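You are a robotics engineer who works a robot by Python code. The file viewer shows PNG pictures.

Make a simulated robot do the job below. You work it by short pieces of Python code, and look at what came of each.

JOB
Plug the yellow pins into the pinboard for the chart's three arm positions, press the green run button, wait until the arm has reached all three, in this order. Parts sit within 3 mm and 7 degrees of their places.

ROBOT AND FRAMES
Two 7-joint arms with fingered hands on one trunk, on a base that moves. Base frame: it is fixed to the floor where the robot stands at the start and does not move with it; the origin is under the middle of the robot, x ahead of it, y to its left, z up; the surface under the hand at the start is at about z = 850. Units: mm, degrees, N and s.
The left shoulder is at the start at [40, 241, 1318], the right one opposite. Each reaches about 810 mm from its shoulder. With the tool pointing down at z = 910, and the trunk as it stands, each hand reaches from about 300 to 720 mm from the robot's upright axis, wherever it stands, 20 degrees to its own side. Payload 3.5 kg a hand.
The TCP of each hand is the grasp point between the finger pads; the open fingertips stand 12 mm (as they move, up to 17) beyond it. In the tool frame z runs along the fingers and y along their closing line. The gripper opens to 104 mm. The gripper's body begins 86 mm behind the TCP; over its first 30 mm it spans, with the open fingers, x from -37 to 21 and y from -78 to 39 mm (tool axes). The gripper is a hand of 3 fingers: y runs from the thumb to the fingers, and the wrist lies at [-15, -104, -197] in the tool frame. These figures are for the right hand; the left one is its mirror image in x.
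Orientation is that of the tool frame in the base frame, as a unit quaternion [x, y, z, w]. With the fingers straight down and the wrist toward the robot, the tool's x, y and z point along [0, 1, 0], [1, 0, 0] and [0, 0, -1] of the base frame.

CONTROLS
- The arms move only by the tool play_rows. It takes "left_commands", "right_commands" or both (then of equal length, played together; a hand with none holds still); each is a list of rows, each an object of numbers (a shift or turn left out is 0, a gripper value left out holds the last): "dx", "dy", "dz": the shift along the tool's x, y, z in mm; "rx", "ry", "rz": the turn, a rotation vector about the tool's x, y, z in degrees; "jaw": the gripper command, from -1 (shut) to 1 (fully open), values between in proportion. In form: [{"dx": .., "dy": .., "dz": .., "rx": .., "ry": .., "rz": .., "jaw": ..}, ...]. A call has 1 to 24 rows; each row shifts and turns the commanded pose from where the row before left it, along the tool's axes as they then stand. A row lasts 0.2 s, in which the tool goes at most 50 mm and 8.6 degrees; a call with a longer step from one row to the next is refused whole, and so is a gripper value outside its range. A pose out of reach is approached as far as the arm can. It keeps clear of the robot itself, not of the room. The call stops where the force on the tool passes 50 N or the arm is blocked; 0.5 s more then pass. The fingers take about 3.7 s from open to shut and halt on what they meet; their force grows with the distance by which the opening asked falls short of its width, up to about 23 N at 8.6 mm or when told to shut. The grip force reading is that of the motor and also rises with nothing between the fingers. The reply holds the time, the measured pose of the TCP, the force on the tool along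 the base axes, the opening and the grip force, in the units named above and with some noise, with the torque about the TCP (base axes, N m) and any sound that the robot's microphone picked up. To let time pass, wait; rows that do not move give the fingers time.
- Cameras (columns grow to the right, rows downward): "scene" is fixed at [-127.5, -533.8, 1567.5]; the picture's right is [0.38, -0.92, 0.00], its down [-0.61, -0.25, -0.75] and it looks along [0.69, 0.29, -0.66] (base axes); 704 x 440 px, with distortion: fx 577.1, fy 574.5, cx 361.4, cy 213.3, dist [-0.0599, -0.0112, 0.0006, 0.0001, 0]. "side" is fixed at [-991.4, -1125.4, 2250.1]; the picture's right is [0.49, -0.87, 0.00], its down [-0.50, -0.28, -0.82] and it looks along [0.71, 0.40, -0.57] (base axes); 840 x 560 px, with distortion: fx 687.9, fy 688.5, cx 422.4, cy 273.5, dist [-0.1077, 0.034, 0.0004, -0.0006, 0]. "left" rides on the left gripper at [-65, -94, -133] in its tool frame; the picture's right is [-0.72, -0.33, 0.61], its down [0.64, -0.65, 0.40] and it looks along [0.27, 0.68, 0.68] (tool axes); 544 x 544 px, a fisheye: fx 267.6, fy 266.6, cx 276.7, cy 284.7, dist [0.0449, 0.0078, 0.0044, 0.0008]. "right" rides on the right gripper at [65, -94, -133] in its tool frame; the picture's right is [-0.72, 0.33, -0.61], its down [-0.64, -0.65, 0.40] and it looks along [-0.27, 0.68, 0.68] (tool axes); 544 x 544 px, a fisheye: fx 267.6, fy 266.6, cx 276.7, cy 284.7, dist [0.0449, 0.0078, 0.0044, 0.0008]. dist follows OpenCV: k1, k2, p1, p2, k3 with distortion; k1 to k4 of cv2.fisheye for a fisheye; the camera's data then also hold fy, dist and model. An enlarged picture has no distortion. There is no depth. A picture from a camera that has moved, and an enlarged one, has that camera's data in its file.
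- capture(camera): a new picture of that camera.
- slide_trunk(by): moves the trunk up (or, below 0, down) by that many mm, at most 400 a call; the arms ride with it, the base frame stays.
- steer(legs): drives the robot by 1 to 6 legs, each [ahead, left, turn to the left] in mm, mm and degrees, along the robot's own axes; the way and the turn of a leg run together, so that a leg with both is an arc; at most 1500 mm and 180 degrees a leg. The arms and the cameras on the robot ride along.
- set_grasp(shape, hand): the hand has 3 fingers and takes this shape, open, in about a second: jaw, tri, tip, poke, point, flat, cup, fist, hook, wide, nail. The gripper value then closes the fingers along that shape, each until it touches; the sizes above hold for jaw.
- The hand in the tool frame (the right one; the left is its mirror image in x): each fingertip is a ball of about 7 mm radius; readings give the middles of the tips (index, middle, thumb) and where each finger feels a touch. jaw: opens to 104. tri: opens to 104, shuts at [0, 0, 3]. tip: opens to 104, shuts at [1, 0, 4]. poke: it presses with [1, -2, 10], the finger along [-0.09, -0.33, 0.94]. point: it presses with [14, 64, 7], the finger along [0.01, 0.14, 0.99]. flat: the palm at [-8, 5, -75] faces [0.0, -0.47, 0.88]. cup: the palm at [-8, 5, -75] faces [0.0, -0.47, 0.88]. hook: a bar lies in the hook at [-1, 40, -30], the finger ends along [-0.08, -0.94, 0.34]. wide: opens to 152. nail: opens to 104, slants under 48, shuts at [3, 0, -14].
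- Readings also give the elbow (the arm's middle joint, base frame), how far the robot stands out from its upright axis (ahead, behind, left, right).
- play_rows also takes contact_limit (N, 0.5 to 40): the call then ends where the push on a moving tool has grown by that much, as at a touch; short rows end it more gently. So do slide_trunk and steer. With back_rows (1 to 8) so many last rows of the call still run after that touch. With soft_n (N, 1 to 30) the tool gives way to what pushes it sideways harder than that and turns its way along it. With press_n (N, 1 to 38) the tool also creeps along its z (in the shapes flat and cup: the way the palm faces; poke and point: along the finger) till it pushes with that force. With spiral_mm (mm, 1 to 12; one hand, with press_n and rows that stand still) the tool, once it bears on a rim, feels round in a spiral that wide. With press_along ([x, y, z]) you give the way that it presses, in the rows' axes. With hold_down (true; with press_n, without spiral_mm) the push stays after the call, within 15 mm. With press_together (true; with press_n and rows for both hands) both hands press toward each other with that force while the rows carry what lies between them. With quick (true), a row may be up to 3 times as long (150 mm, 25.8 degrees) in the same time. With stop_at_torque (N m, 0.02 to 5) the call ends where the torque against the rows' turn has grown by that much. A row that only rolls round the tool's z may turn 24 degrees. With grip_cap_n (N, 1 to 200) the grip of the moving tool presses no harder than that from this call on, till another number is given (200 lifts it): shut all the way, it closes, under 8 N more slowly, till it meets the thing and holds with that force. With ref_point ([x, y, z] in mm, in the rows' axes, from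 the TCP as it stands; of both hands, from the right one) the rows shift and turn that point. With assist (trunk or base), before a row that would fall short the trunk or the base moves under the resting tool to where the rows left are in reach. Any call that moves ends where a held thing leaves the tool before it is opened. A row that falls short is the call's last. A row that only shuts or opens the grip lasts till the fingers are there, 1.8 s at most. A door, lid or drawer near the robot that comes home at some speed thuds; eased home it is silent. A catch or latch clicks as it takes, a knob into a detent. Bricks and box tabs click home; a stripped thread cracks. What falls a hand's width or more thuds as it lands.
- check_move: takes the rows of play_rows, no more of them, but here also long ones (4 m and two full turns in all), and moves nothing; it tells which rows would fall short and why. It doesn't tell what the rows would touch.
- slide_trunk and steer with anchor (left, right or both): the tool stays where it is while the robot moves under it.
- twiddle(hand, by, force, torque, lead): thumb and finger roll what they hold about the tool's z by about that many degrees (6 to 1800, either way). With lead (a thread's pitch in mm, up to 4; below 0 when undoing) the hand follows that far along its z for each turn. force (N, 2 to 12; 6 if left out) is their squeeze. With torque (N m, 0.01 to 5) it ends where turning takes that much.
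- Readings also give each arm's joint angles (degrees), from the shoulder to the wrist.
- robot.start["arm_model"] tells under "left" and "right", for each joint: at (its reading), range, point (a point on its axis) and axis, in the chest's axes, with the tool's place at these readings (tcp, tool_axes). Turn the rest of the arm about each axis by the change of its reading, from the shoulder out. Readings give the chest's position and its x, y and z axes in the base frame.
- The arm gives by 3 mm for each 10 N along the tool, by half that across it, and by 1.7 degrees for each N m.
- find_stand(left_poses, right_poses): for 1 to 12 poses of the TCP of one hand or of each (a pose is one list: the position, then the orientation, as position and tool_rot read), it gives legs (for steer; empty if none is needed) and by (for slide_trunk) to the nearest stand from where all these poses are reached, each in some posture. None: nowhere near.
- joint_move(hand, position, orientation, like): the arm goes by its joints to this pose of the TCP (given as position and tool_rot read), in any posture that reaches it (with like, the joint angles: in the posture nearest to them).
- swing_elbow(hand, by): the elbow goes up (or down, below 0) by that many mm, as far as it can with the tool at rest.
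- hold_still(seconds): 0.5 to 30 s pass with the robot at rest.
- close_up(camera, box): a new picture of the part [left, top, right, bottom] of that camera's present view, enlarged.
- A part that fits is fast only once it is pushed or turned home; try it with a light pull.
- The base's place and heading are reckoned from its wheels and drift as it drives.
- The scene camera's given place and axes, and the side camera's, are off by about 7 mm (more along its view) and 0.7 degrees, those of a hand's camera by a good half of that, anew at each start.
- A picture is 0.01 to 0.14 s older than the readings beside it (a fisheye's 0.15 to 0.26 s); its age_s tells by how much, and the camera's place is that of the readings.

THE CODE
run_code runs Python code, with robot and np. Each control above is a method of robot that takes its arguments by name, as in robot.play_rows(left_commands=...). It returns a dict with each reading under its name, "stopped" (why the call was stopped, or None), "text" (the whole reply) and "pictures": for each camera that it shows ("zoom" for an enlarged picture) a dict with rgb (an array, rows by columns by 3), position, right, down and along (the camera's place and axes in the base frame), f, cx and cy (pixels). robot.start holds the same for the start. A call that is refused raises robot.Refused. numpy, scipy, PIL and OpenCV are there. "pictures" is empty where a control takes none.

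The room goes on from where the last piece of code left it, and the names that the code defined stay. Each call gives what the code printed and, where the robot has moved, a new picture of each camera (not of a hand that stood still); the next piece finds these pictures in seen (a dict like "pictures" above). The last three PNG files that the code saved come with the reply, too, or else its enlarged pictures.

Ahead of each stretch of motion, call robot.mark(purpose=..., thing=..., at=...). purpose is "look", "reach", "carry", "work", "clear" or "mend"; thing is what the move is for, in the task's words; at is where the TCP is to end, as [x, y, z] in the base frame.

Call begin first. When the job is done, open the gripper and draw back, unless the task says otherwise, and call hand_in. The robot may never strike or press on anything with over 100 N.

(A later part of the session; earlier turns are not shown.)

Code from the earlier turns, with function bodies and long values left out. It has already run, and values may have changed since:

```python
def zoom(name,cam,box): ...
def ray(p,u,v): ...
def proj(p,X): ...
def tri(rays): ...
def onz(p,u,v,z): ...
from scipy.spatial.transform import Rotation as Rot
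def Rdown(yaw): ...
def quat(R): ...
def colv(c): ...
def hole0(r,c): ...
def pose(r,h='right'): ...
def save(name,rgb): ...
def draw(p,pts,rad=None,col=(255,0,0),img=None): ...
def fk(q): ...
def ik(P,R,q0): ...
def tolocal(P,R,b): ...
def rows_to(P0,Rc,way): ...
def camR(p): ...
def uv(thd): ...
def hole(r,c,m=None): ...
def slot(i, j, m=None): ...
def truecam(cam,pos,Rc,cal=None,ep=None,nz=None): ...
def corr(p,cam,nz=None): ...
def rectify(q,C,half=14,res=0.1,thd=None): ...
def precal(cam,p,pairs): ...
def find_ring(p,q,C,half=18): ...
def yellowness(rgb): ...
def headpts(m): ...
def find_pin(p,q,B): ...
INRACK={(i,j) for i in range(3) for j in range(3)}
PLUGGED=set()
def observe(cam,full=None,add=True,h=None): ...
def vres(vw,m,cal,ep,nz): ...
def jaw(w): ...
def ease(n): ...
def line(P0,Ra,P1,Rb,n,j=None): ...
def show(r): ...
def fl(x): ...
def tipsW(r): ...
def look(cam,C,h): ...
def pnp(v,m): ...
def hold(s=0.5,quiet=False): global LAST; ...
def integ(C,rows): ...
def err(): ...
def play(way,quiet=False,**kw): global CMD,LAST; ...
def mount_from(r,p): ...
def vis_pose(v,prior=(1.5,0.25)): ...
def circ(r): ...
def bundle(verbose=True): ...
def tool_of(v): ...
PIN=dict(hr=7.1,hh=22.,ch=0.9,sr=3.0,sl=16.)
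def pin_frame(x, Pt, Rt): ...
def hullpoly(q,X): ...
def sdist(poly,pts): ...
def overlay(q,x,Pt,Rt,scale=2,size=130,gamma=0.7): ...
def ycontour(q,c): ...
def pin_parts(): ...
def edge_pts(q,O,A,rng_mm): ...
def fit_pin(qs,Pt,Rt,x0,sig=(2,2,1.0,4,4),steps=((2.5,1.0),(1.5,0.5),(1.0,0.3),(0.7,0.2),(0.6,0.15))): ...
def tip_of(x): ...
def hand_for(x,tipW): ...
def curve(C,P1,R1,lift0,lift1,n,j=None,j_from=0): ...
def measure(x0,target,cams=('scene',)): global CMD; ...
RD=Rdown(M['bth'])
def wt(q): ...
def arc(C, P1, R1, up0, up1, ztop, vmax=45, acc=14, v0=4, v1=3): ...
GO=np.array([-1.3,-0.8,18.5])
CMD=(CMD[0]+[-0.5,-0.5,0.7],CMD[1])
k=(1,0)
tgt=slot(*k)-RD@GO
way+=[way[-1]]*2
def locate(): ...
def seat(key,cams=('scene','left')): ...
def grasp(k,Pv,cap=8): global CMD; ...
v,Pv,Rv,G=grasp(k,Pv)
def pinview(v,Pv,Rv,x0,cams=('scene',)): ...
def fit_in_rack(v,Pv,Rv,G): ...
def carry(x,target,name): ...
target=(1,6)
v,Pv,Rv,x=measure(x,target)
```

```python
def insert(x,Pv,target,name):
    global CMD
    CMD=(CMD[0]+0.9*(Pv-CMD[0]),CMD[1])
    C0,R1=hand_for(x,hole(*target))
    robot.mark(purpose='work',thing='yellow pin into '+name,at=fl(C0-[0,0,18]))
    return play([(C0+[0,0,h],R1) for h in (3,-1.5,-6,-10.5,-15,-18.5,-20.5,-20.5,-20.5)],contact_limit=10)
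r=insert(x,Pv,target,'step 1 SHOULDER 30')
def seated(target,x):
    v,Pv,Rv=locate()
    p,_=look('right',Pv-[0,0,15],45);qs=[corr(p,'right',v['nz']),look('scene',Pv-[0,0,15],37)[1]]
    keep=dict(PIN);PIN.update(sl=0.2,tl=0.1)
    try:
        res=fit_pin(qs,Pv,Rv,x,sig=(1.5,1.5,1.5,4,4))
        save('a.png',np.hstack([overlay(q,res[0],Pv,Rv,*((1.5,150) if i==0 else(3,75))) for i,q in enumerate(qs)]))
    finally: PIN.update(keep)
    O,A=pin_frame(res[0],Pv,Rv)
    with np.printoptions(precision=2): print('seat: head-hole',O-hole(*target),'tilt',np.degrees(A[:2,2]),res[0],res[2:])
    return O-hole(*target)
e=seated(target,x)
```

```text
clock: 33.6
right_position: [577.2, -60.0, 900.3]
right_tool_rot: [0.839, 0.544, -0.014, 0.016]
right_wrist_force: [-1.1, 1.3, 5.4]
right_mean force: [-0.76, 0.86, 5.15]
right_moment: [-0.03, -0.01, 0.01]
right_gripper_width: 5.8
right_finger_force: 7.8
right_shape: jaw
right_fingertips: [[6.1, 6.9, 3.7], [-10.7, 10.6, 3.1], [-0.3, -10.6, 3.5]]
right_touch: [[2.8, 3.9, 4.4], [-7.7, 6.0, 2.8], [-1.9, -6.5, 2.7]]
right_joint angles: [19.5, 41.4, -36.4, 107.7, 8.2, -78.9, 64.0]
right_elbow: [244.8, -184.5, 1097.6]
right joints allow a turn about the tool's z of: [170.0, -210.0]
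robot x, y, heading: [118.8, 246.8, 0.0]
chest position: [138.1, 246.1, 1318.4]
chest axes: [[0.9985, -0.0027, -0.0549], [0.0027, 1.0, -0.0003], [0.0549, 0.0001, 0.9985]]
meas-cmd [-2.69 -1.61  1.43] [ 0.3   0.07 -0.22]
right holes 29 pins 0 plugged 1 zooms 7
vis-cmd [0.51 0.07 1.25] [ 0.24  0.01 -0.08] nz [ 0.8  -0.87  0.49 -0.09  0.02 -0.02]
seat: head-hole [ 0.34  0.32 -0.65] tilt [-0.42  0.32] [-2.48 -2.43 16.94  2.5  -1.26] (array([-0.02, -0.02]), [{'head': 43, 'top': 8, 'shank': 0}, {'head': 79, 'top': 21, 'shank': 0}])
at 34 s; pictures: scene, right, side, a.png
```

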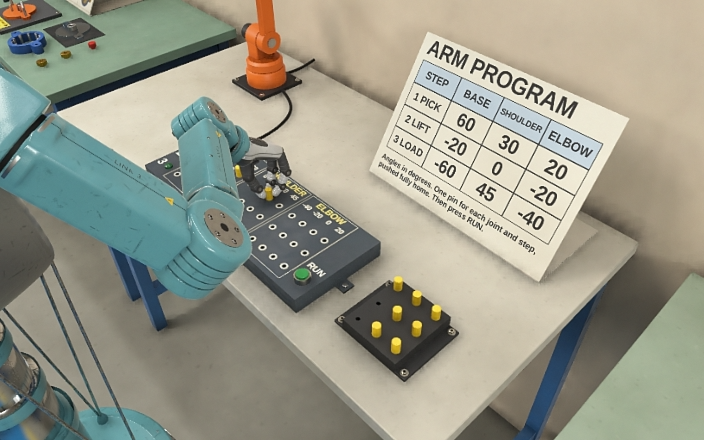

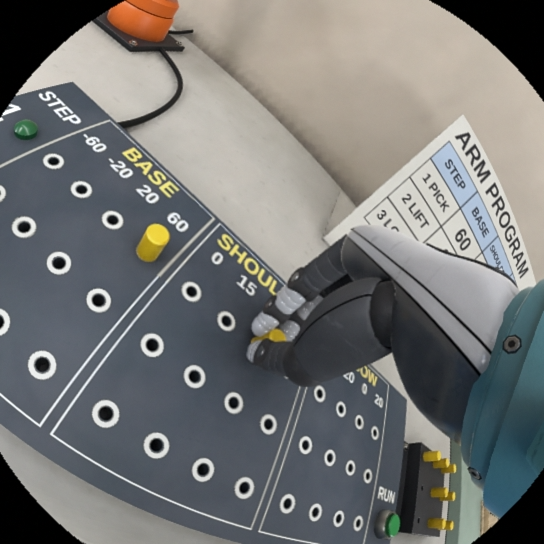

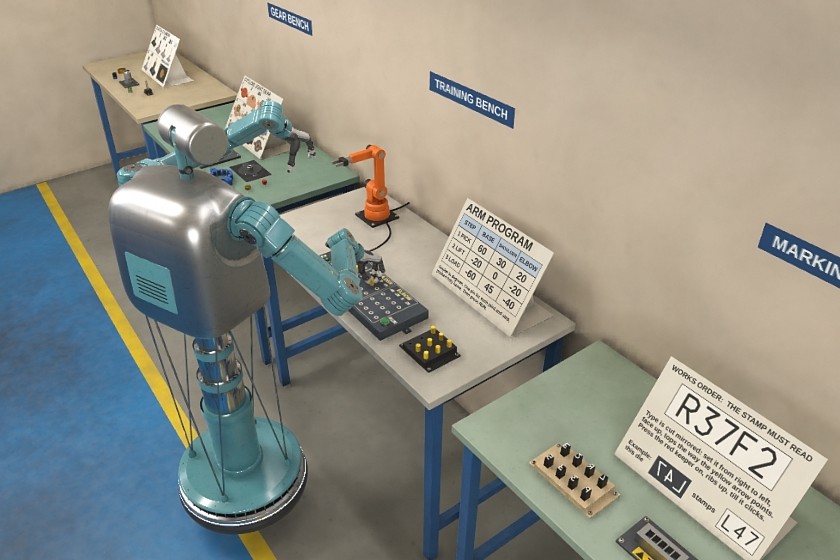

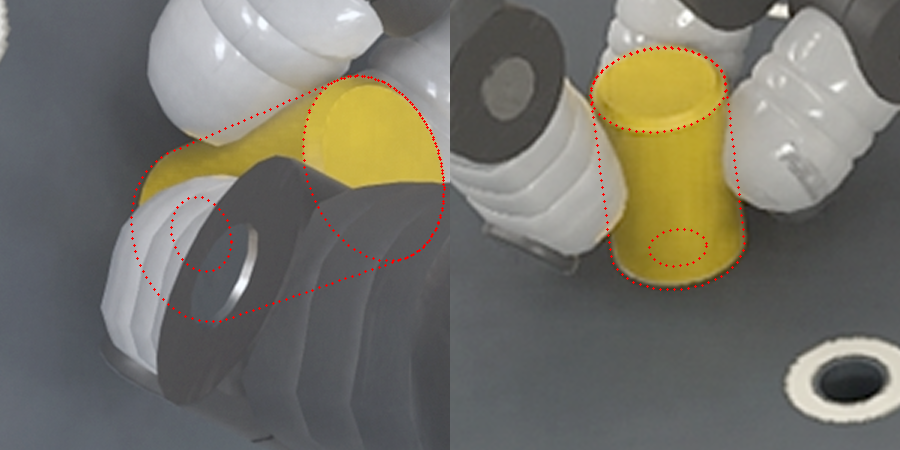

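```python
GO=np.array([-3.0,-1.8,19.2])
def release(target,name):
    PLUGGED.add(target)
    robot.mark(purpose='clear',thing='yellow pin in '+name,at=fl(CMD[0]))
    r=play([(CMD[0],CMD[1],jaw(28))],quiet=True)
    print('released',r['clock'],r['right_gripper_width'],r.get('right_touch'),r['right_wrist_force'],r['stopped'])
    assert r['right_gripper_width']>20
def fetch(k):
    global CMD
    tgt=slot(*k)-RD@GO
    way=arc(CMD,tgt,RD,20,24,945);way+=[way[-1]]
    c=robot.check_move(right_commands=rows_to(*CMD,way))['text'];assert c.startswith('every row'),c
    robot.mark(purpose='reach',thing='yellow pin',at=fl(tgt))
    r=play(way,quiet=True);print(r['clock'],r['stopped'],r['right_wrist_force'],r.get('right_touch'));assert r['stopped'] is None
    v,Pv,Rv=locate();G=Rv.T@(slot(*k)-Pv);print('pin in tool',G)
    assert np.linalg.norm((G-GO)[:2])<4
    if np.linalg.norm((G-GO)[:2])>1.6: CMD=(CMD[0]+0.8*(Pv-CMD[0])*[1,1,0],CMD[1]);pre=[(tgt,RD,-1)]
    else: pre=[]
    INRACK.discard(k)
    play(pre+[(tgt,RD,-1),(tgt,RD)],grip_cap_n=8)
    v,Pv,Rv=locate();G=Rv.T@(slot(*k)-Pv);print('pin in tool',G)
    return fit_in_rack(v,Pv,Rv,G)
release(target,'step 1 SHOULDER 30')
x=fetch((2,0))
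```

```text
released 35.5 27.7 None [0.1, 0.2, 0.1] None
38.6 None [-0.4, 0.9, 0.1] None
right holes 2 pins 6 plugged 0 zooms 3
vis-cmd [-1.42 -1.17 -1.06] [ 0.05 -0.14  0.13] nz [ 0.21 -1.34  2.65  0.19  0.02 -0.05]
pin in tool [-1.4 -1.  18.1]
clock: 39.6
right_position: [464.9, -357.5, 892.6]
right_tool_rot: [0.837, 0.546, 0.002, 0.0]
right_wrist_force: [-0.2, -0.3, -0.3]
right_mean force: [0.06, 0.14, 0.0]
right_moment: [0.01, 0.01, 0.05]
right_gripper_width: 6.0
right_finger_force: 0.4
right_shape: jaw
right_fingertips: [[6.1, 9.0, 4.1], [-11.2, 9.8, 3.8], [0.9, -12.1, 3.2]]
right_touch: [[0.9, 5.3, 4.7], [-7.7, 6.1, 4.1], [-1.1, -6.4, 2.5]]
right_joint angles: [-19.8, 89.4, -24.2, 89.0, 30.0, -15.4, 77.6]
right_elbow: [174.7, -294.4, 1294.5]
right joints allow a turn about the tool's z of: [150.0, 0.0]
robot x, y, heading: [118.8, 246.8, 0.0]
chest position: [138.9, 245.3, 1317.8]
chest axes: [[0.9985, -0.0027, -0.0552], [0.0027, 1.0, 0.0], [0.0552, -0.0001, 0.9985]]
meas-cmd [-3.09 -2.01 -2.36] [ 0.13 -0.19  0.08]
right holes 2 pins 5 plugged 0 zooms 2
vis-cmd [ 1.59  0.08 -2.44] [-0.14 -0.03  0.06] nz [ 0.09 -0.37  0.16 -0.06  0.06 -0.07]
pin in tool [-3.7 -3.2 16.8]
in rack [-2.94 -2.71 17.16  0.3  -0.46] (array([ 0.27, -0.18]), [{'head': 63, 'top': 17, 'shank': 0}, {'head': 92, 'top': 23, 'shank': 0}])
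at 40 s; pictures: scene, right, side, b.png
```

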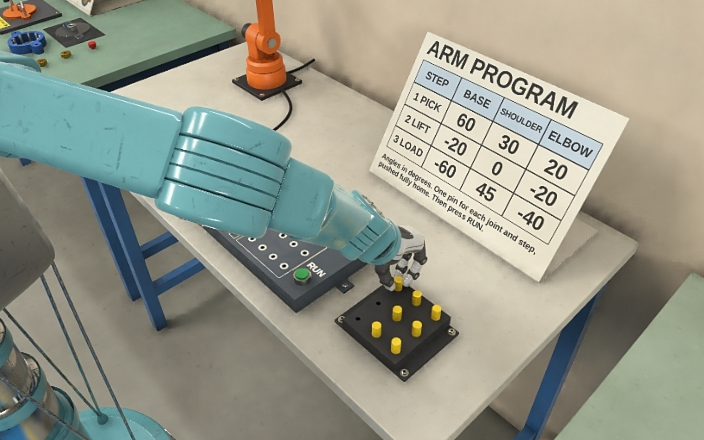

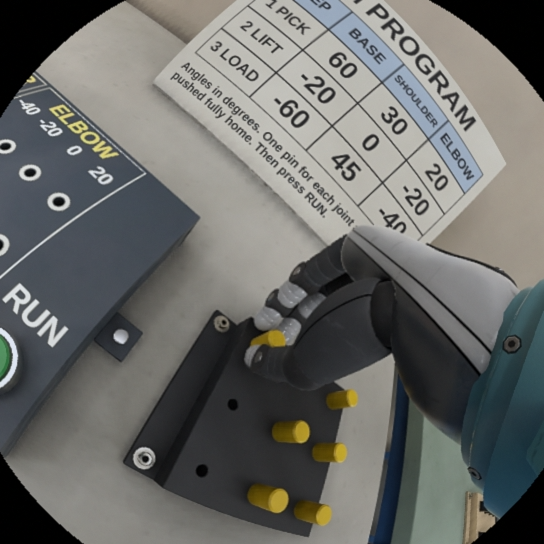

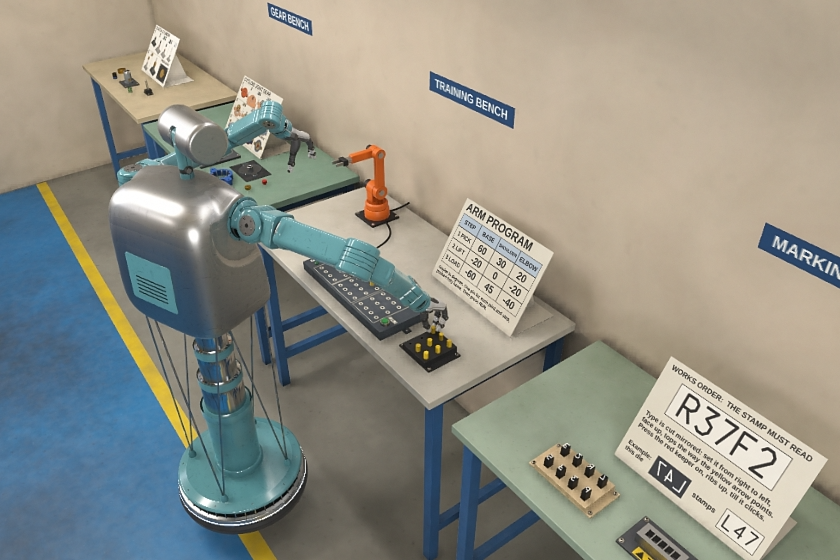

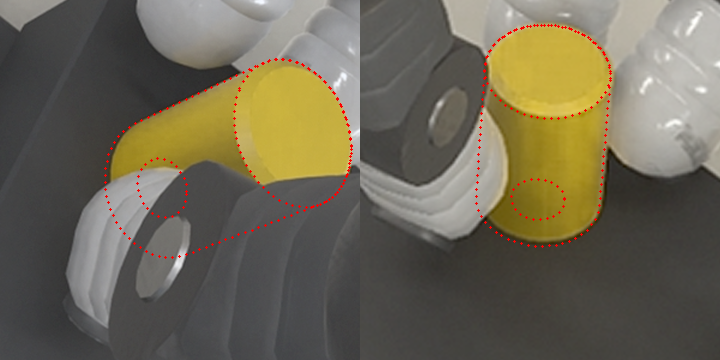

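```python
r=play([(CMD[0],CMD[1],-1),CMD,CMD],quiet=True,grip_cap_n=8);print(r['clock'],r['right_finger_force'],r['right_gripper_width'],r.get('right_touch'))
assert r['right_finger_force']>5
v,Pv,Rv=locate();x=fit_in_rack(v,Pv,Rv,Rv.T@(slot(2,0)-Pv))
CMD=(CMD[0]+0.6*(Pv-CMD[0]),CMD[1])
target=(1,11);name='step 1 ELBOW 20';carry(x,target,name)
v,Pv,Rv,x=measure(x,target)
```

```text
40.4 5.7 2.9 [[2.2, 3.5, 4.4], [-8.4, 6.2, 3.7], [-1.3, -6.1, 2.6]]
right holes 2 pins 5 plugged 0 zooms 2
vis-cmd [ 1.18 -0.   -2.66] [-0.15  0.04  0.07] nz [-0.16 -0.53 -0.11 -0.06  0.11 -0.07]
in rack [-3.21 -2.09 16.46  1.87 -0.11] (array([ 0.04, -0.14]), [{'head': 44, 'top': 9, 'shank': 0}, {'head': 83, 'top': 22, 'shank': 0}])
clock: 43.1
right_position: [515.3, -201.4, 925.7]
right_tool_rot: [0.838, 0.545, -0.01, 0.008]
right_wrist_force: [-0.2, 0.1, -0.5]
right_mean force: [0.18, -0.25, 0.24]
right_moment: [0.0, 0.01, 0.0]
right_gripper_width: 2.1
right_finger_force: 6.0
right_shape: jaw
right_fingertips: [[5.8, 6.8, 3.3], [-11.6, 9.6, 4.5], [-0.4, -10.7, 2.6]]
right_touch: [[2.4, 3.7, 3.6], [-8.3, 6.1, 4.2], [-1.8, -6.0, 4.6]]
right_joint angles: [-62.9, 112.5, 15.2, 113.2, 16.5, -42.8, 116.0]
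right_elbow: [282.4, -273.0, 1346.4]
right joints allow a turn about the tool's z of: [60.0, -80.0]
robot x, y, heading: [118.8, 246.8, 0.0]
chest position: [136.8, 244.9, 1322.2]
chest axes: [[0.9986, -0.0027, -0.0535], [0.0027, 1.0, 0.0001], [0.0535, -0.0002, 0.9986]]
meas-cmd [-1.    1.09  0.43] [ 0.36 -0.19 -0.07]
right holes 17 pins 0 plugged 1 zooms 7
vis-cmd [2.26 2.6  1.04] [ 0.15 -0.15 -0.22] nz [ 0.93 -1.48  0.74 -0.04  0.05 -0.08]
(array([-3.05, -3.  , 16.61,  0.82, -1.54]), array([0.33, 0.48, 0.72, 0.2 , 0.37]), array([], dtype=float64), [{'head': 36, 'top': 6, 'shank': 22}]) 
   tip-hole [1.04 3.1  7.88] tilt [-1.58 -0.22]
(array([-3.43, -2.43, 17.47,  0.93, -1.76]), array([0.12, 0.17, 0.24, 0.14, 0.15]), array([-0.05,  0.41]), [{'head': 36, 'top': 6, 'shank': 20}, {'head': 91, 'top': 22, 'shank': 33}]) 
   tip-hole [1.34 2.56 7.03] tilt [-1.73 -0.03]
at 43 s; pictures: scene, right, side, b.png, a.png
```

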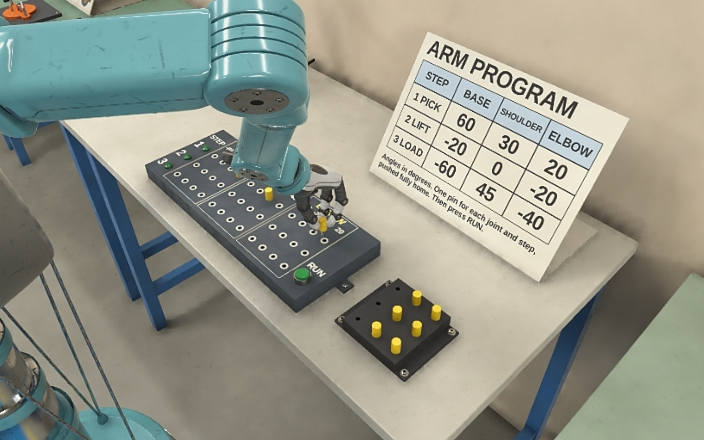

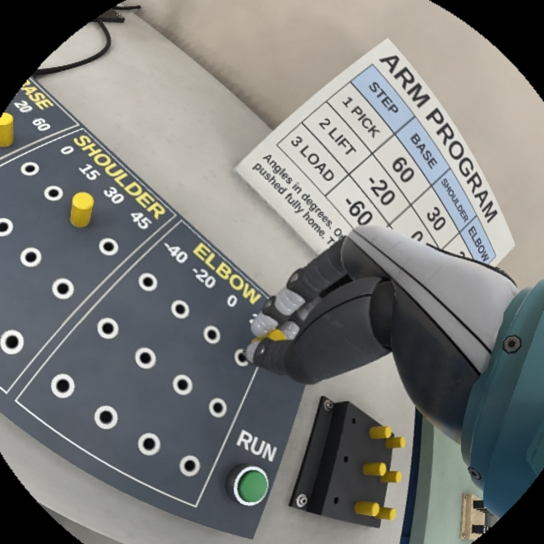

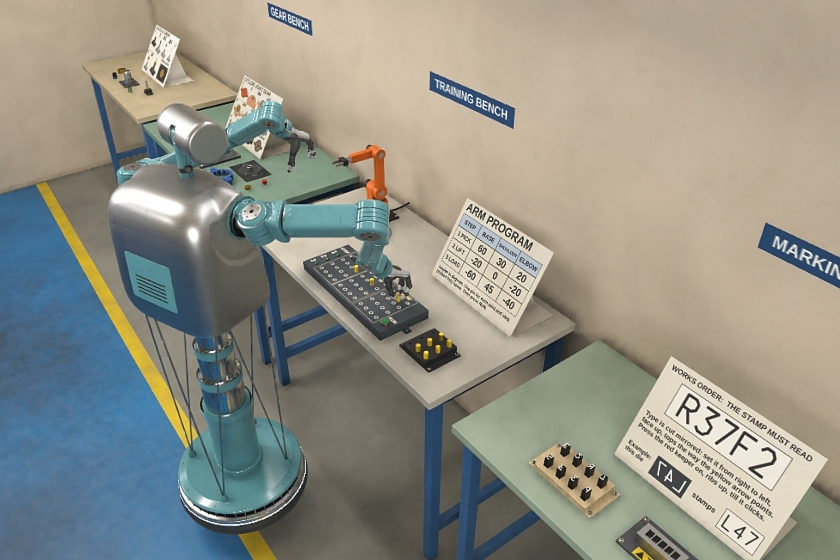

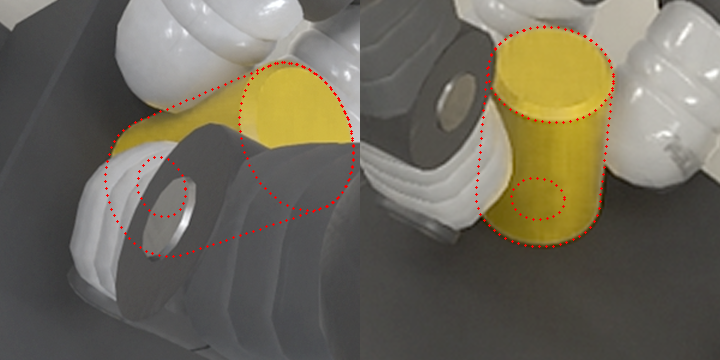

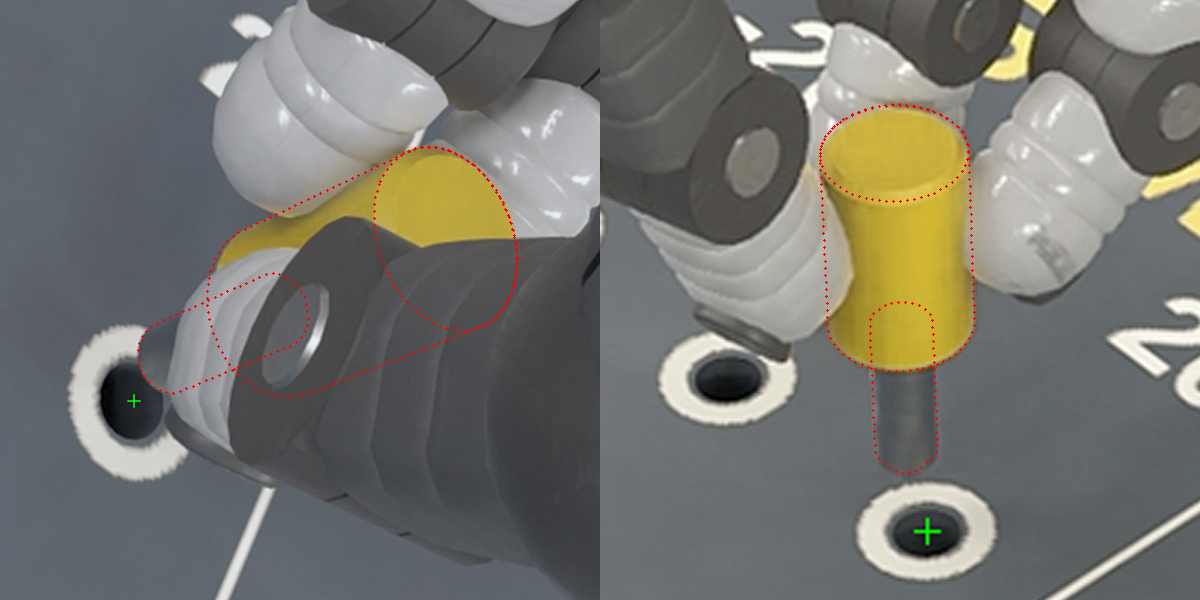

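```python
hold(0.5)
v,Pv,Rv,x=measure(x,target)
C0,R1=hand_for(x,hole(*target))
print(robot.check_move(right_commands=rows_to(Pv,CMD[1],[(C0+[0,0,h],R1) for h in (3,-10,-21)]))['text'])
```

```text
clock: 43.6
right_position: [515.3, -201.5, 925.8]
right_tool_rot: [0.839, 0.544, -0.012, 0.008]
right_wrist_force: [0.5, 0.3, -0.7]
right_mean force: [-0.1, 0.21, -0.09]
right_moment: [-0.04, 0.04, 0.01]
right_gripper_width: 2.1
right_finger_force: 5.8
right_shape: jaw
right_fingertips: [[5.8, 6.8, 3.3], [-11.6, 9.6, 4.5], [-0.4, -10.7, 2.6]]
right_touch: [[2.2, 4.6, 3.9], [-8.3, 6.1, 4.3], [-1.5, -6.2, 3.7]]
right_joint angles: [-62.8, 112.4, 15.2, 113.2, 16.6, -42.8, 115.9]
right_elbow: [277.8, -270.8, 1346.1]
robot x, y, heading: [118.8, 246.8, 0.0]
chest position: [137.1, 245.0, 1322.1]
chest axes: [[0.9986, -0.0027, -0.0537], [0.0027, 1.0, 0.0], [0.0537, -0.0002, 0.9986]]
right holes 17 pins 0 plugged 1 zooms 7
vis-cmd [1.95 2.21 0.81] [ 0.16 -0.16 -0.15] nz [ 0.37 -1.98  0.42 -0.02  0.02  0.02]
(array([-3.28, -2.6 , 17.21,  0.89, -1.74]), array([0.33, 0.49, 0.74, 0.21, 0.38]), array([], dtype=float64), [{'head': 36, 'top': 6, 'shank': 21}]) 
   tip-hole [0.96 2.37 7.05] tilt [-1.72 -0.07]
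(array([-3.34, -2.53, 17.32,  0.88, -1.73]), array([0.12, 0.17, 0.24, 0.13, 0.14]), array([0.05, 0.08]), [{'head': 36, 'top': 6, 'shank': 22}, {'head': 90, 'top': 22, 'shank': 33}]) 
   tip-hole [1.   2.28 6.94] tilt [-1.72 -0.08]
every row is in reach
right fingertips at the last pose, as now bent (base frame): [[520.0, -202.0, 894.0], [516.0, -219.0, 894.0], [502.0, -200.0, 894.0]]
at 44 s; pictures: scene, side, a.png
```

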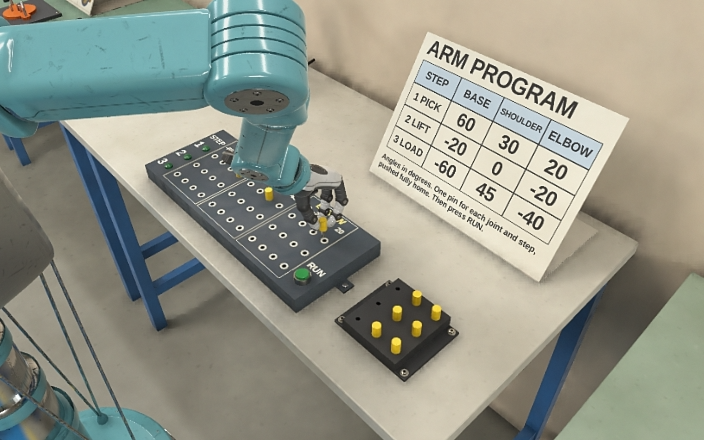

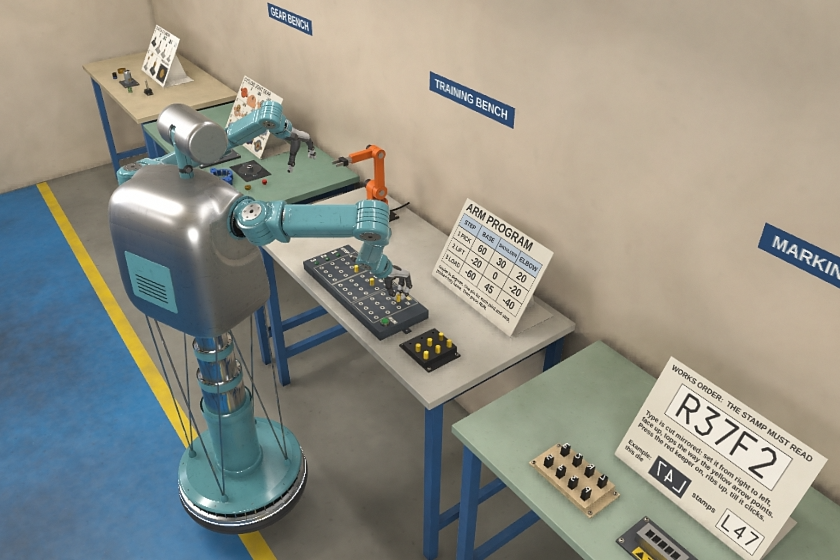

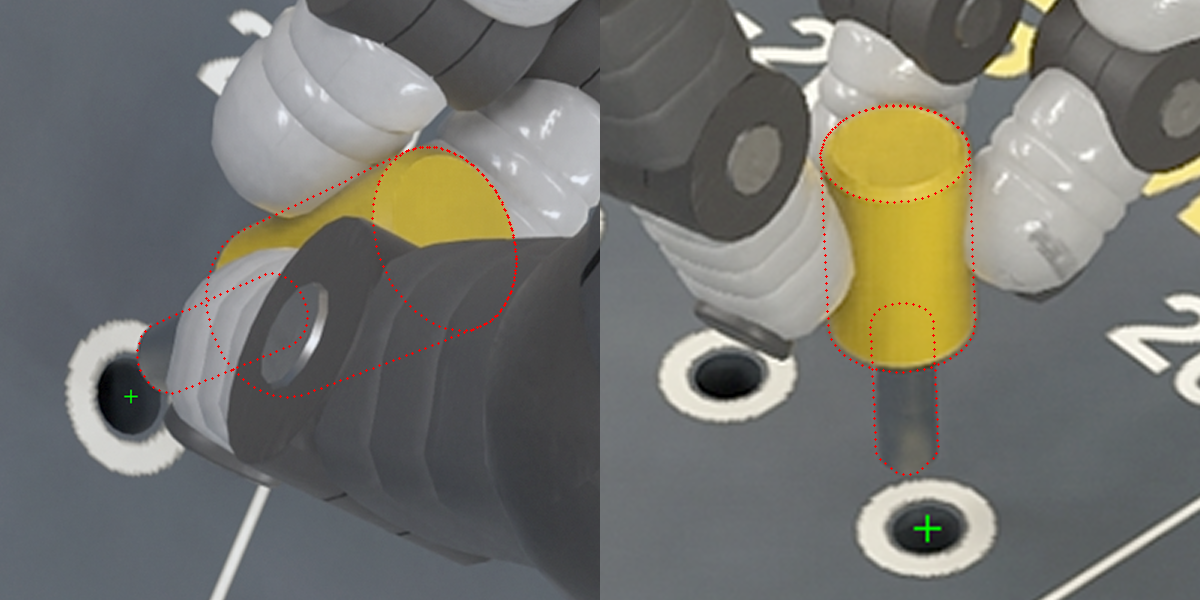

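```python
r=insert(x,Pv,target,name)
e=seated(target,x)
```

```text
clock: 45.9
right_position: [512.8, -204.8, 899.5]
right_tool_rot: [0.839, 0.544, 0.001, 0.015]
right_wrist_force: [0.2, 0.2, 1.2]
right_mean force: [0.22, 0.29, 1.74]
right_moment: [-0.02, -0.03, 0.02]
right_gripper_width: 4.6
right_finger_force: 4.9
right_shape: jaw
right_fingertips: [[5.8, 6.8, 3.3], [-12.5, 10.1, 3.6], [-0.4, -10.7, 2.6]]
right_touch: [[2.2, 3.3, 4.1], [-9.0, 5.8, 3.8], [-0.6, -6.0, 3.1]]
right_joint angles: [-66.9, 121.3, 8.5, 110.4, 4.3, -41.7, 136.8]
right_elbow: [318.2, -250.6, 1346.3]
right joints allow a turn about the tool's z of: [0.0, -40.0]
robot x, y, heading: [118.8, 246.8, 0.0]
chest position: [139.7, 245.9, 1319.0]
chest axes: [[0.9985, -0.0027, -0.0547], [0.0027, 1.0, -0.0001], [0.0547, -0.0001, 0.9985]]
meas-cmd [-3.39 -2.2   0.75] [ 0.13  0.19 -0.22]
right holes 16 pins 0 plugged 1 zooms 5
vis-cmd [-0.42 -0.18  1.5 ] [ 0.04  0.08 -0.2 ] nz [-0.36 -0.81  0.59 -0.03 -0.09 -0.02]
seat: head-hole [ 0.03  0.26 -0.65] tilt [1.56 0.88] [-2.76 -2.24 16.96  2.31 -0.58] (array([ 0.05, -0.12]), [{'head': 28, 'top': 8, 'shank': 0}, {'head': 86, 'top': 22, 'shank': 0}])
at 46 s; pictures: scene, right, side, a.png
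```

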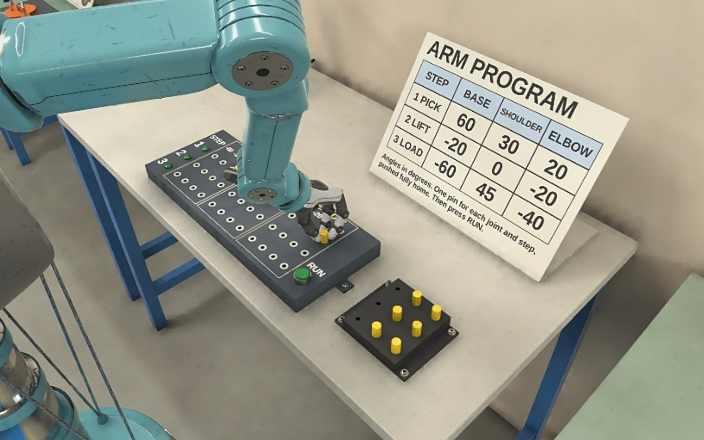

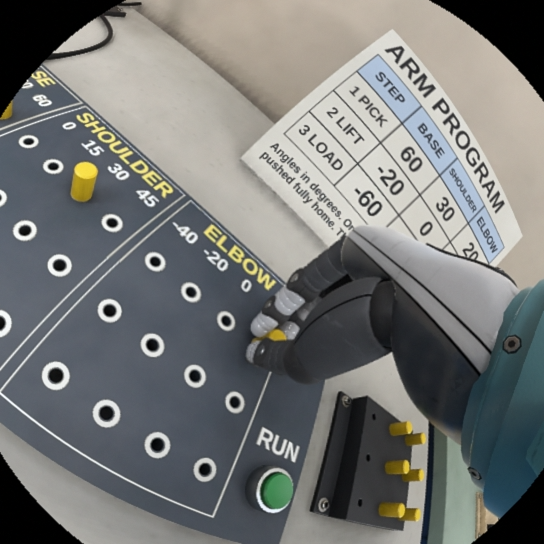

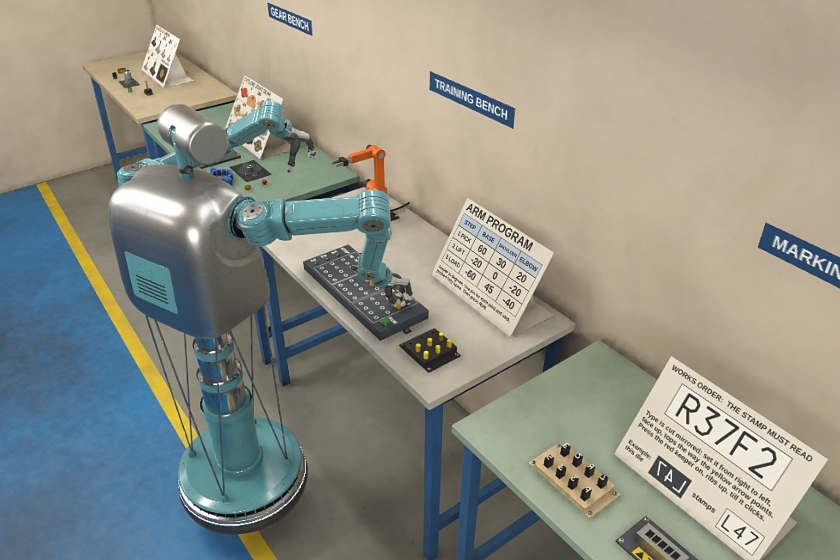

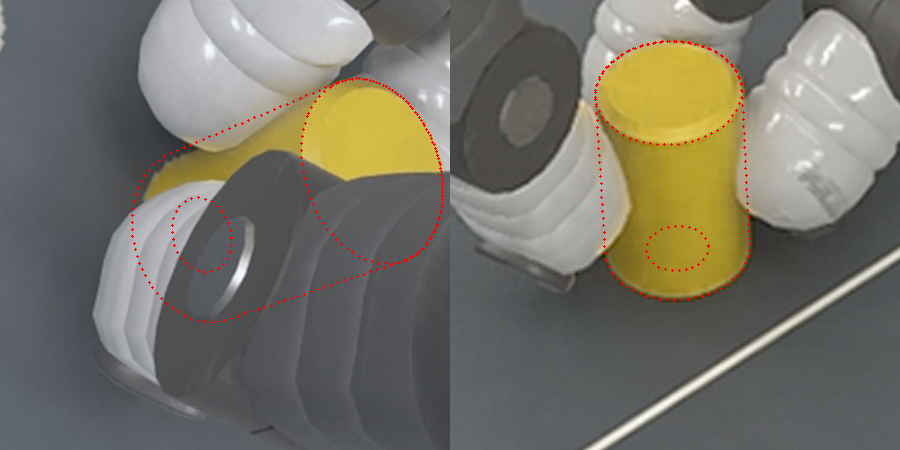

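```python
release(target,name)
up=np.array([0,0,50.])
def chk(seq): print(robot.check_move(right_commands=rows_to(*CMD,[(p,RD) for p in seq]))['text'].split('\n')[0])
for k in sorted(INRACK):
    s=slot(*k)-RD@GO;h=hole(2,1)-RD@GO
    print(k,end=' ');chk([CMD[0]+up,s+up,s,s+up,h+up,h])
```

```text
released 47.3 27.5 None [0.6, 0.3, -0.1] None
(0, 1) every row is in reach
(0, 2) every row is in reach
(1, 1) right hand would fall short: row 5, 6 (row 5: joint 1, 2 at its end (1 is at the shoulder); short by 138.0 mm and 0.0 degrees; another posture of the arm reaches the last pose; with assist the robot looks for a place from which the rows are in reach)
(1, 2) every row is in reach
(2, 1) right hand would fall short: row 5, 6 (row 5: joint 1, 2 at its end (1 is at the shoulder); short by 137.0 mm and 0.0 degrees; another posture of the arm reaches the last pose; with assist the robot looks for a place from which the rows are in reach)
(2, 2) right hand would fall short: row 5, 6 (row 5: joint 1, 2 at its end (1 is at the shoulder); short by 137.0 mm and 0.0 degrees; another posture of the arm reaches the last pose; with assist the robot looks for a place from which the rows are in reach)
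at 47 s; pictures: scene, right, side
```

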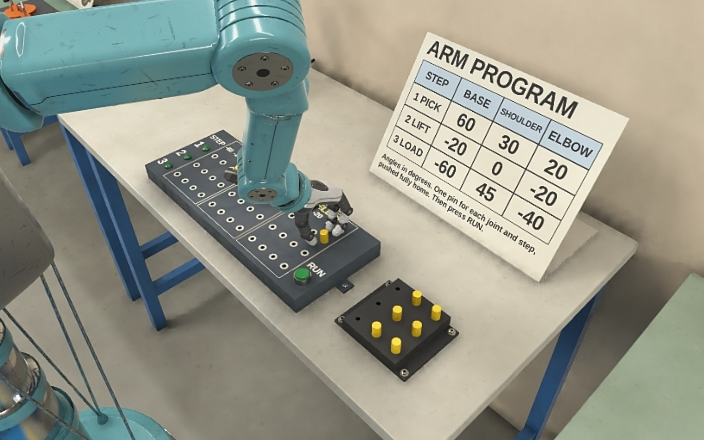

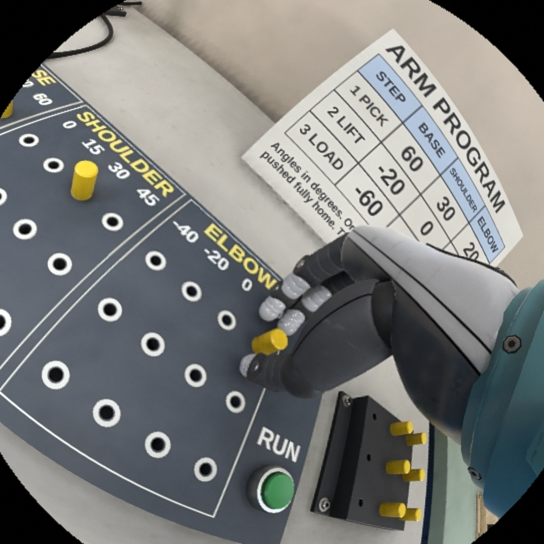

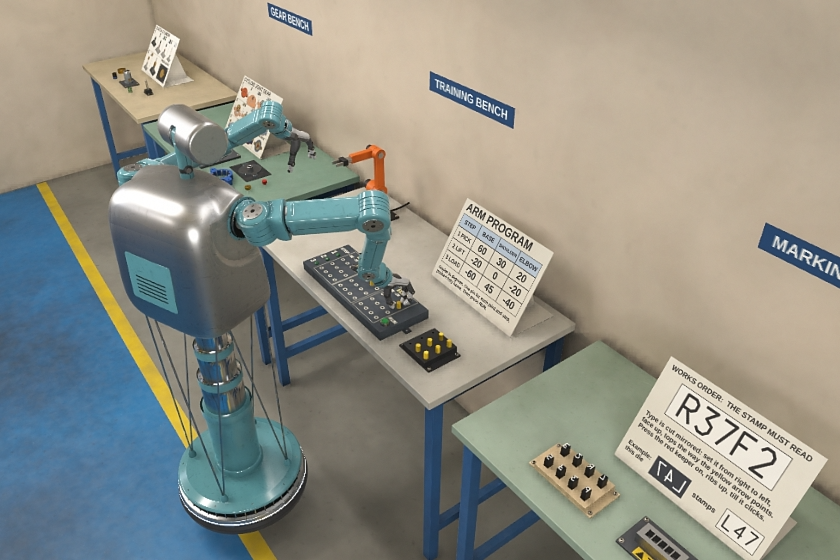

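```python
GO=np.array([-3.0,-2.0,19.8])
def fetch(k):
    global CMD
    tgt=slot(*k)-RD@GO
    way=arc(CMD,tgt,RD,20,24,945);way+=[way[-1]]*2
    c=robot.check_move(right_commands=rows_to(*CMD,way))['text'];assert c.startswith('every row'),c
    robot.mark(purpose='reach',thing='yellow pin',at=fl(tgt))
    r=play(way,quiet=True);print(r['clock'],r['stopped'],r['right_wrist_force'],r.get('right_touch'));assert r['stopped'] is None
    v,Pv,Rv=locate();G=Rv.T@(slot(*k)-Pv);print('pin in tool',G)
    assert np.linalg.norm((G-GO)[:2])<5
    if np.linalg.norm((G-GO)[:2])>1.6 or G[2]<17:
        d=0.8*(Pv-CMD[0]);d[2]=min(0,G[2]-18.3);CMD=(CMD[0]+d,CMD[1]);play([(tgt,RD,jaw(24))],quiet=True)
    INRACK.discard(k)
    r=play([(tgt,RD,-1),(tgt,RD),(tgt,RD)],grip_cap_n=8)
    if r['right_finger_force']<5: r=play([CMD,CMD],quiet=True);print(r['right_finger_force'])
    v,Pv,Rv=locate();G=Rv.T@(slot(*k)-Pv);print('pin in tool',G)
    return fit_in_rack(v,Pv,Rv,G)
x=fetch((0,1))
target=(2,1);name='step 2 BASE -20'
P1,R1=hand_for(x,hole(*target)+[0,0,7]);way=arc(CMD,P1,R1,26,6,962);print(len(way),robot.check_move(right_commands=rows_to(*CMD,way))['text'])
```

```text
50.2 None [0.4, -0.4, 0.6] None
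right holes 7 pins 1 plugged 1 zooms 2
vis-cmd [-0.73  0.05 -0.61] [-0.07 -0.1   0.06] nz [-0.38  0.88  0.52 -0.02  0.08 -0.08]
pin in tool [-2.7 -1.4 19.2]
clock: 52.0
right_position: [368.1, -357.6, 893.9]
right_tool_rot: [0.838, 0.546, 0.002, -0.002]
right_wrist_force: [-1.1, 0.0, 0.9]
right_mean force: [0.25, -0.23, 0.16]
right_moment: [-0.02, -0.02, 0.0]
right_gripper_width: 4.9
right_finger_force: 5.3
right_shape: jaw
right_fingertips: [[6.4, 6.6, 3.4], [-11.1, 9.4, 4.0], [1.3, -11.0, 2.6]]
right_touch: [[1.7, 4.5, 3.8], [-8.1, 5.4, 3.9], [-1.2, -4.8, 3.4]]
right_joint angles: [11.4, 101.1, -75.8, 99.6, -40.5, -17.4, 154.3]
right_elbow: [161.2, -294.9, 1347.8]
right joints allow a turn about the tool's z of: [170.0, 0.0]
robot x, y, heading: [118.8, 246.8, 0.0]
chest position: [139.0, 246.1, 1318.7]
chest axes: [[0.9985, -0.0028, -0.0552], [0.0028, 1.0, 0.0], [0.0552, -0.0002, 0.9985]]
meas-cmd [-3.52 -0.98 -1.66] [ 0.32 -0.07  0.02]
right holes 7 pins 0 plugged 1 zooms 3
vis-cmd [-0.76  0.16 -0.6 ] [0.28 0.05 0.06] nz [ 0.55 -0.15  1.    0.06 -0.02 -0.01]
pin in tool [-2.9 -1.2 19.2]
in rack [-2.6  -1.36 19.43  2.74  1.01] (array([ 0.12, -0.25]), [{'head': 40, 'top': 6, 'shank': 0}, {'head': 90, 'top': 19, 'shank': 0}])
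18 every row is in reach
right fingertips at the last pose, as now bent (base frame): [[608.0, 104.0, 924.0], [604.0, 87.0, 925.0], [590.0, 107.0, 926.0]]
at 52 s; pictures: scene, right, side, b.png
```

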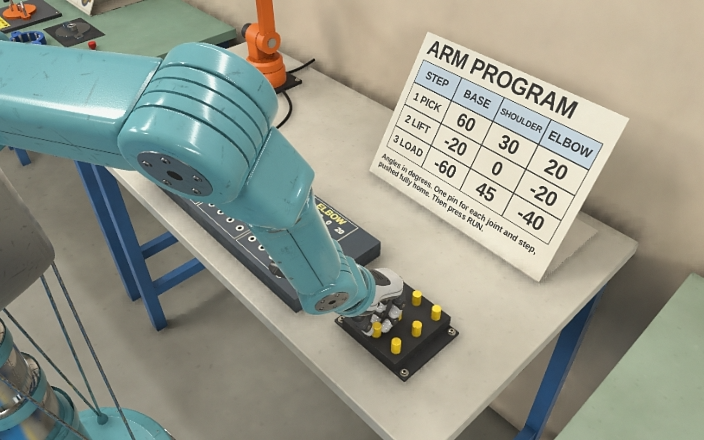

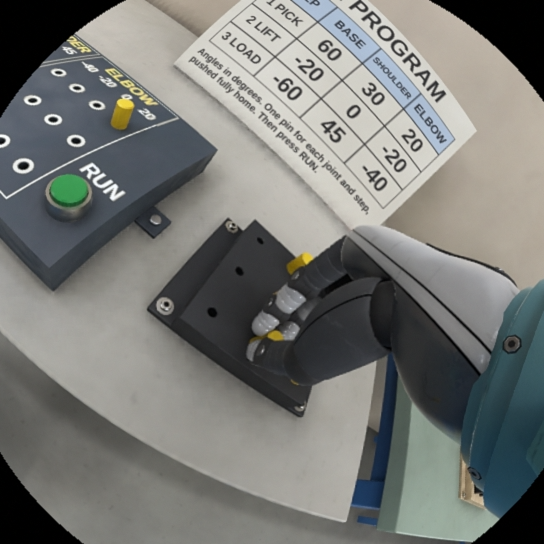

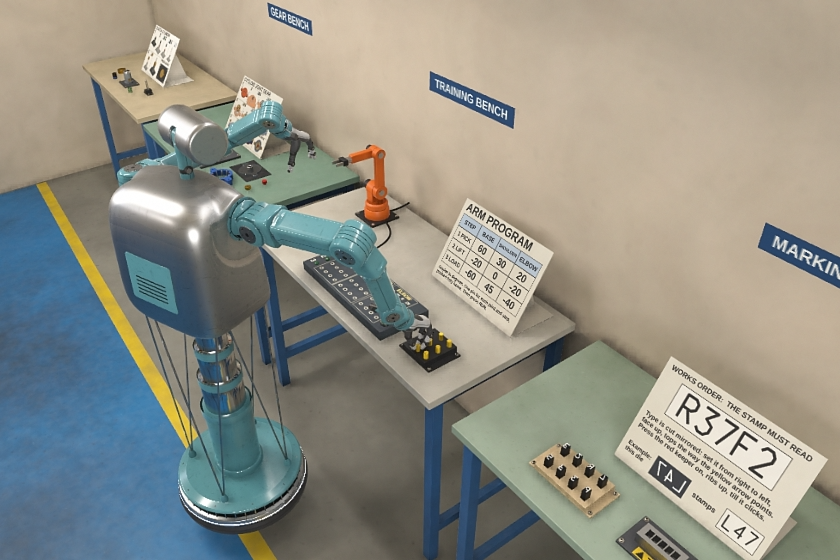

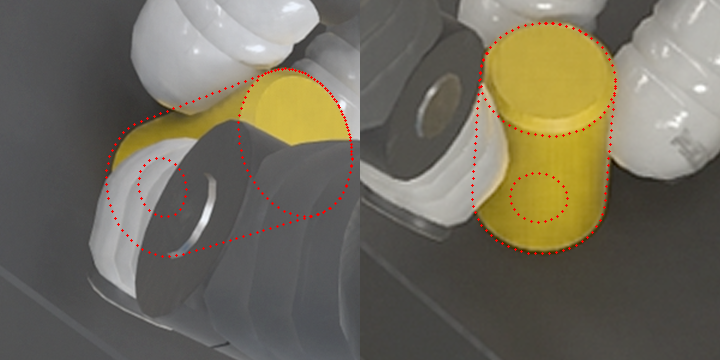

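```python
DX=np.array([-0.3,-0.5,0,-1.3,-1.5])
x=x+DX;carry(x,target,name)
v,Pv,Rv,x=measure(x,target)
```

```text
clock: 56.7
right_position: [600.6, 101.8, 928.8]
right_tool_rot: [0.838, 0.545, -0.008, 0.011]
right_wrist_force: [-0.4, 0.5, 0.5]
right_mean force: [0.25, 0.34, 0.37]
right_moment: [-0.04, -0.05, 0.01]
right_gripper_width: 4.0
right_finger_force: 5.5
right_shape: jaw
right_fingertips: [[6.4, 6.6, 3.4], [-10.7, 12.1, 4.6], [0.4, -11.1, 2.8]]
right_touch: [[0.3, 4.2, 3.5], [-8.4, 7.0, 4.1], [-1.9, -4.5, 2.7]]
right_joint angles: [34.7, 20.4, -51.9, 101.4, 0.6, -95.5, 71.5]
right_elbow: [326.0, -78.1, 1078.3]
right joints allow a turn about the tool's z of: [60.0, -180.0]
robot x, y, heading: [118.8, 246.8, 0.0]
chest position: [139.0, 246.1, 1318.6]
chest axes: [[0.9985, -0.0027, -0.0553], [0.0027, 1.0, 0.0], [0.0553, -0.0001, 0.9985]]
meas-cmd [-2.7  -2.19  0.52] [-0.04 -0.06 -0.07]
right holes 30 pins 1 plugged 2 zooms 5
vis-cmd [ 0.7  -2.06  0.86] [-0.09 -0.06 -0.16] nz [ 1.2  -1.97  1.35 -0.04  0.06 -0.08]
(array([-4.  , -2.42, 19.2 , -0.27, -1.34]), array([0.34, 0.49, 0.74, 0.24, 0.4 ]), array([], dtype=float64), [{'head': 37, 'top': 6, 'shank': 21}]) 
   tip-hole [-0.7  -3.27  8.12] tilt [-1.42 -1.3 ]
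(array([-4.16, -2.19, 19.48, -0.33, -1.28]), array([0.12, 0.16, 0.22, 0.16, 0.15]), array([ 0.17, -0.16]), [{'head': 36, 'top': 6, 'shank': 19}, {'head': 93, 'top': 22, 'shank': 42}]) 
   tip-hole [-0.54 -3.54  7.85] tilt [-1.39 -1.39]
at 57 s; pictures: scene, right, side, a.png
```

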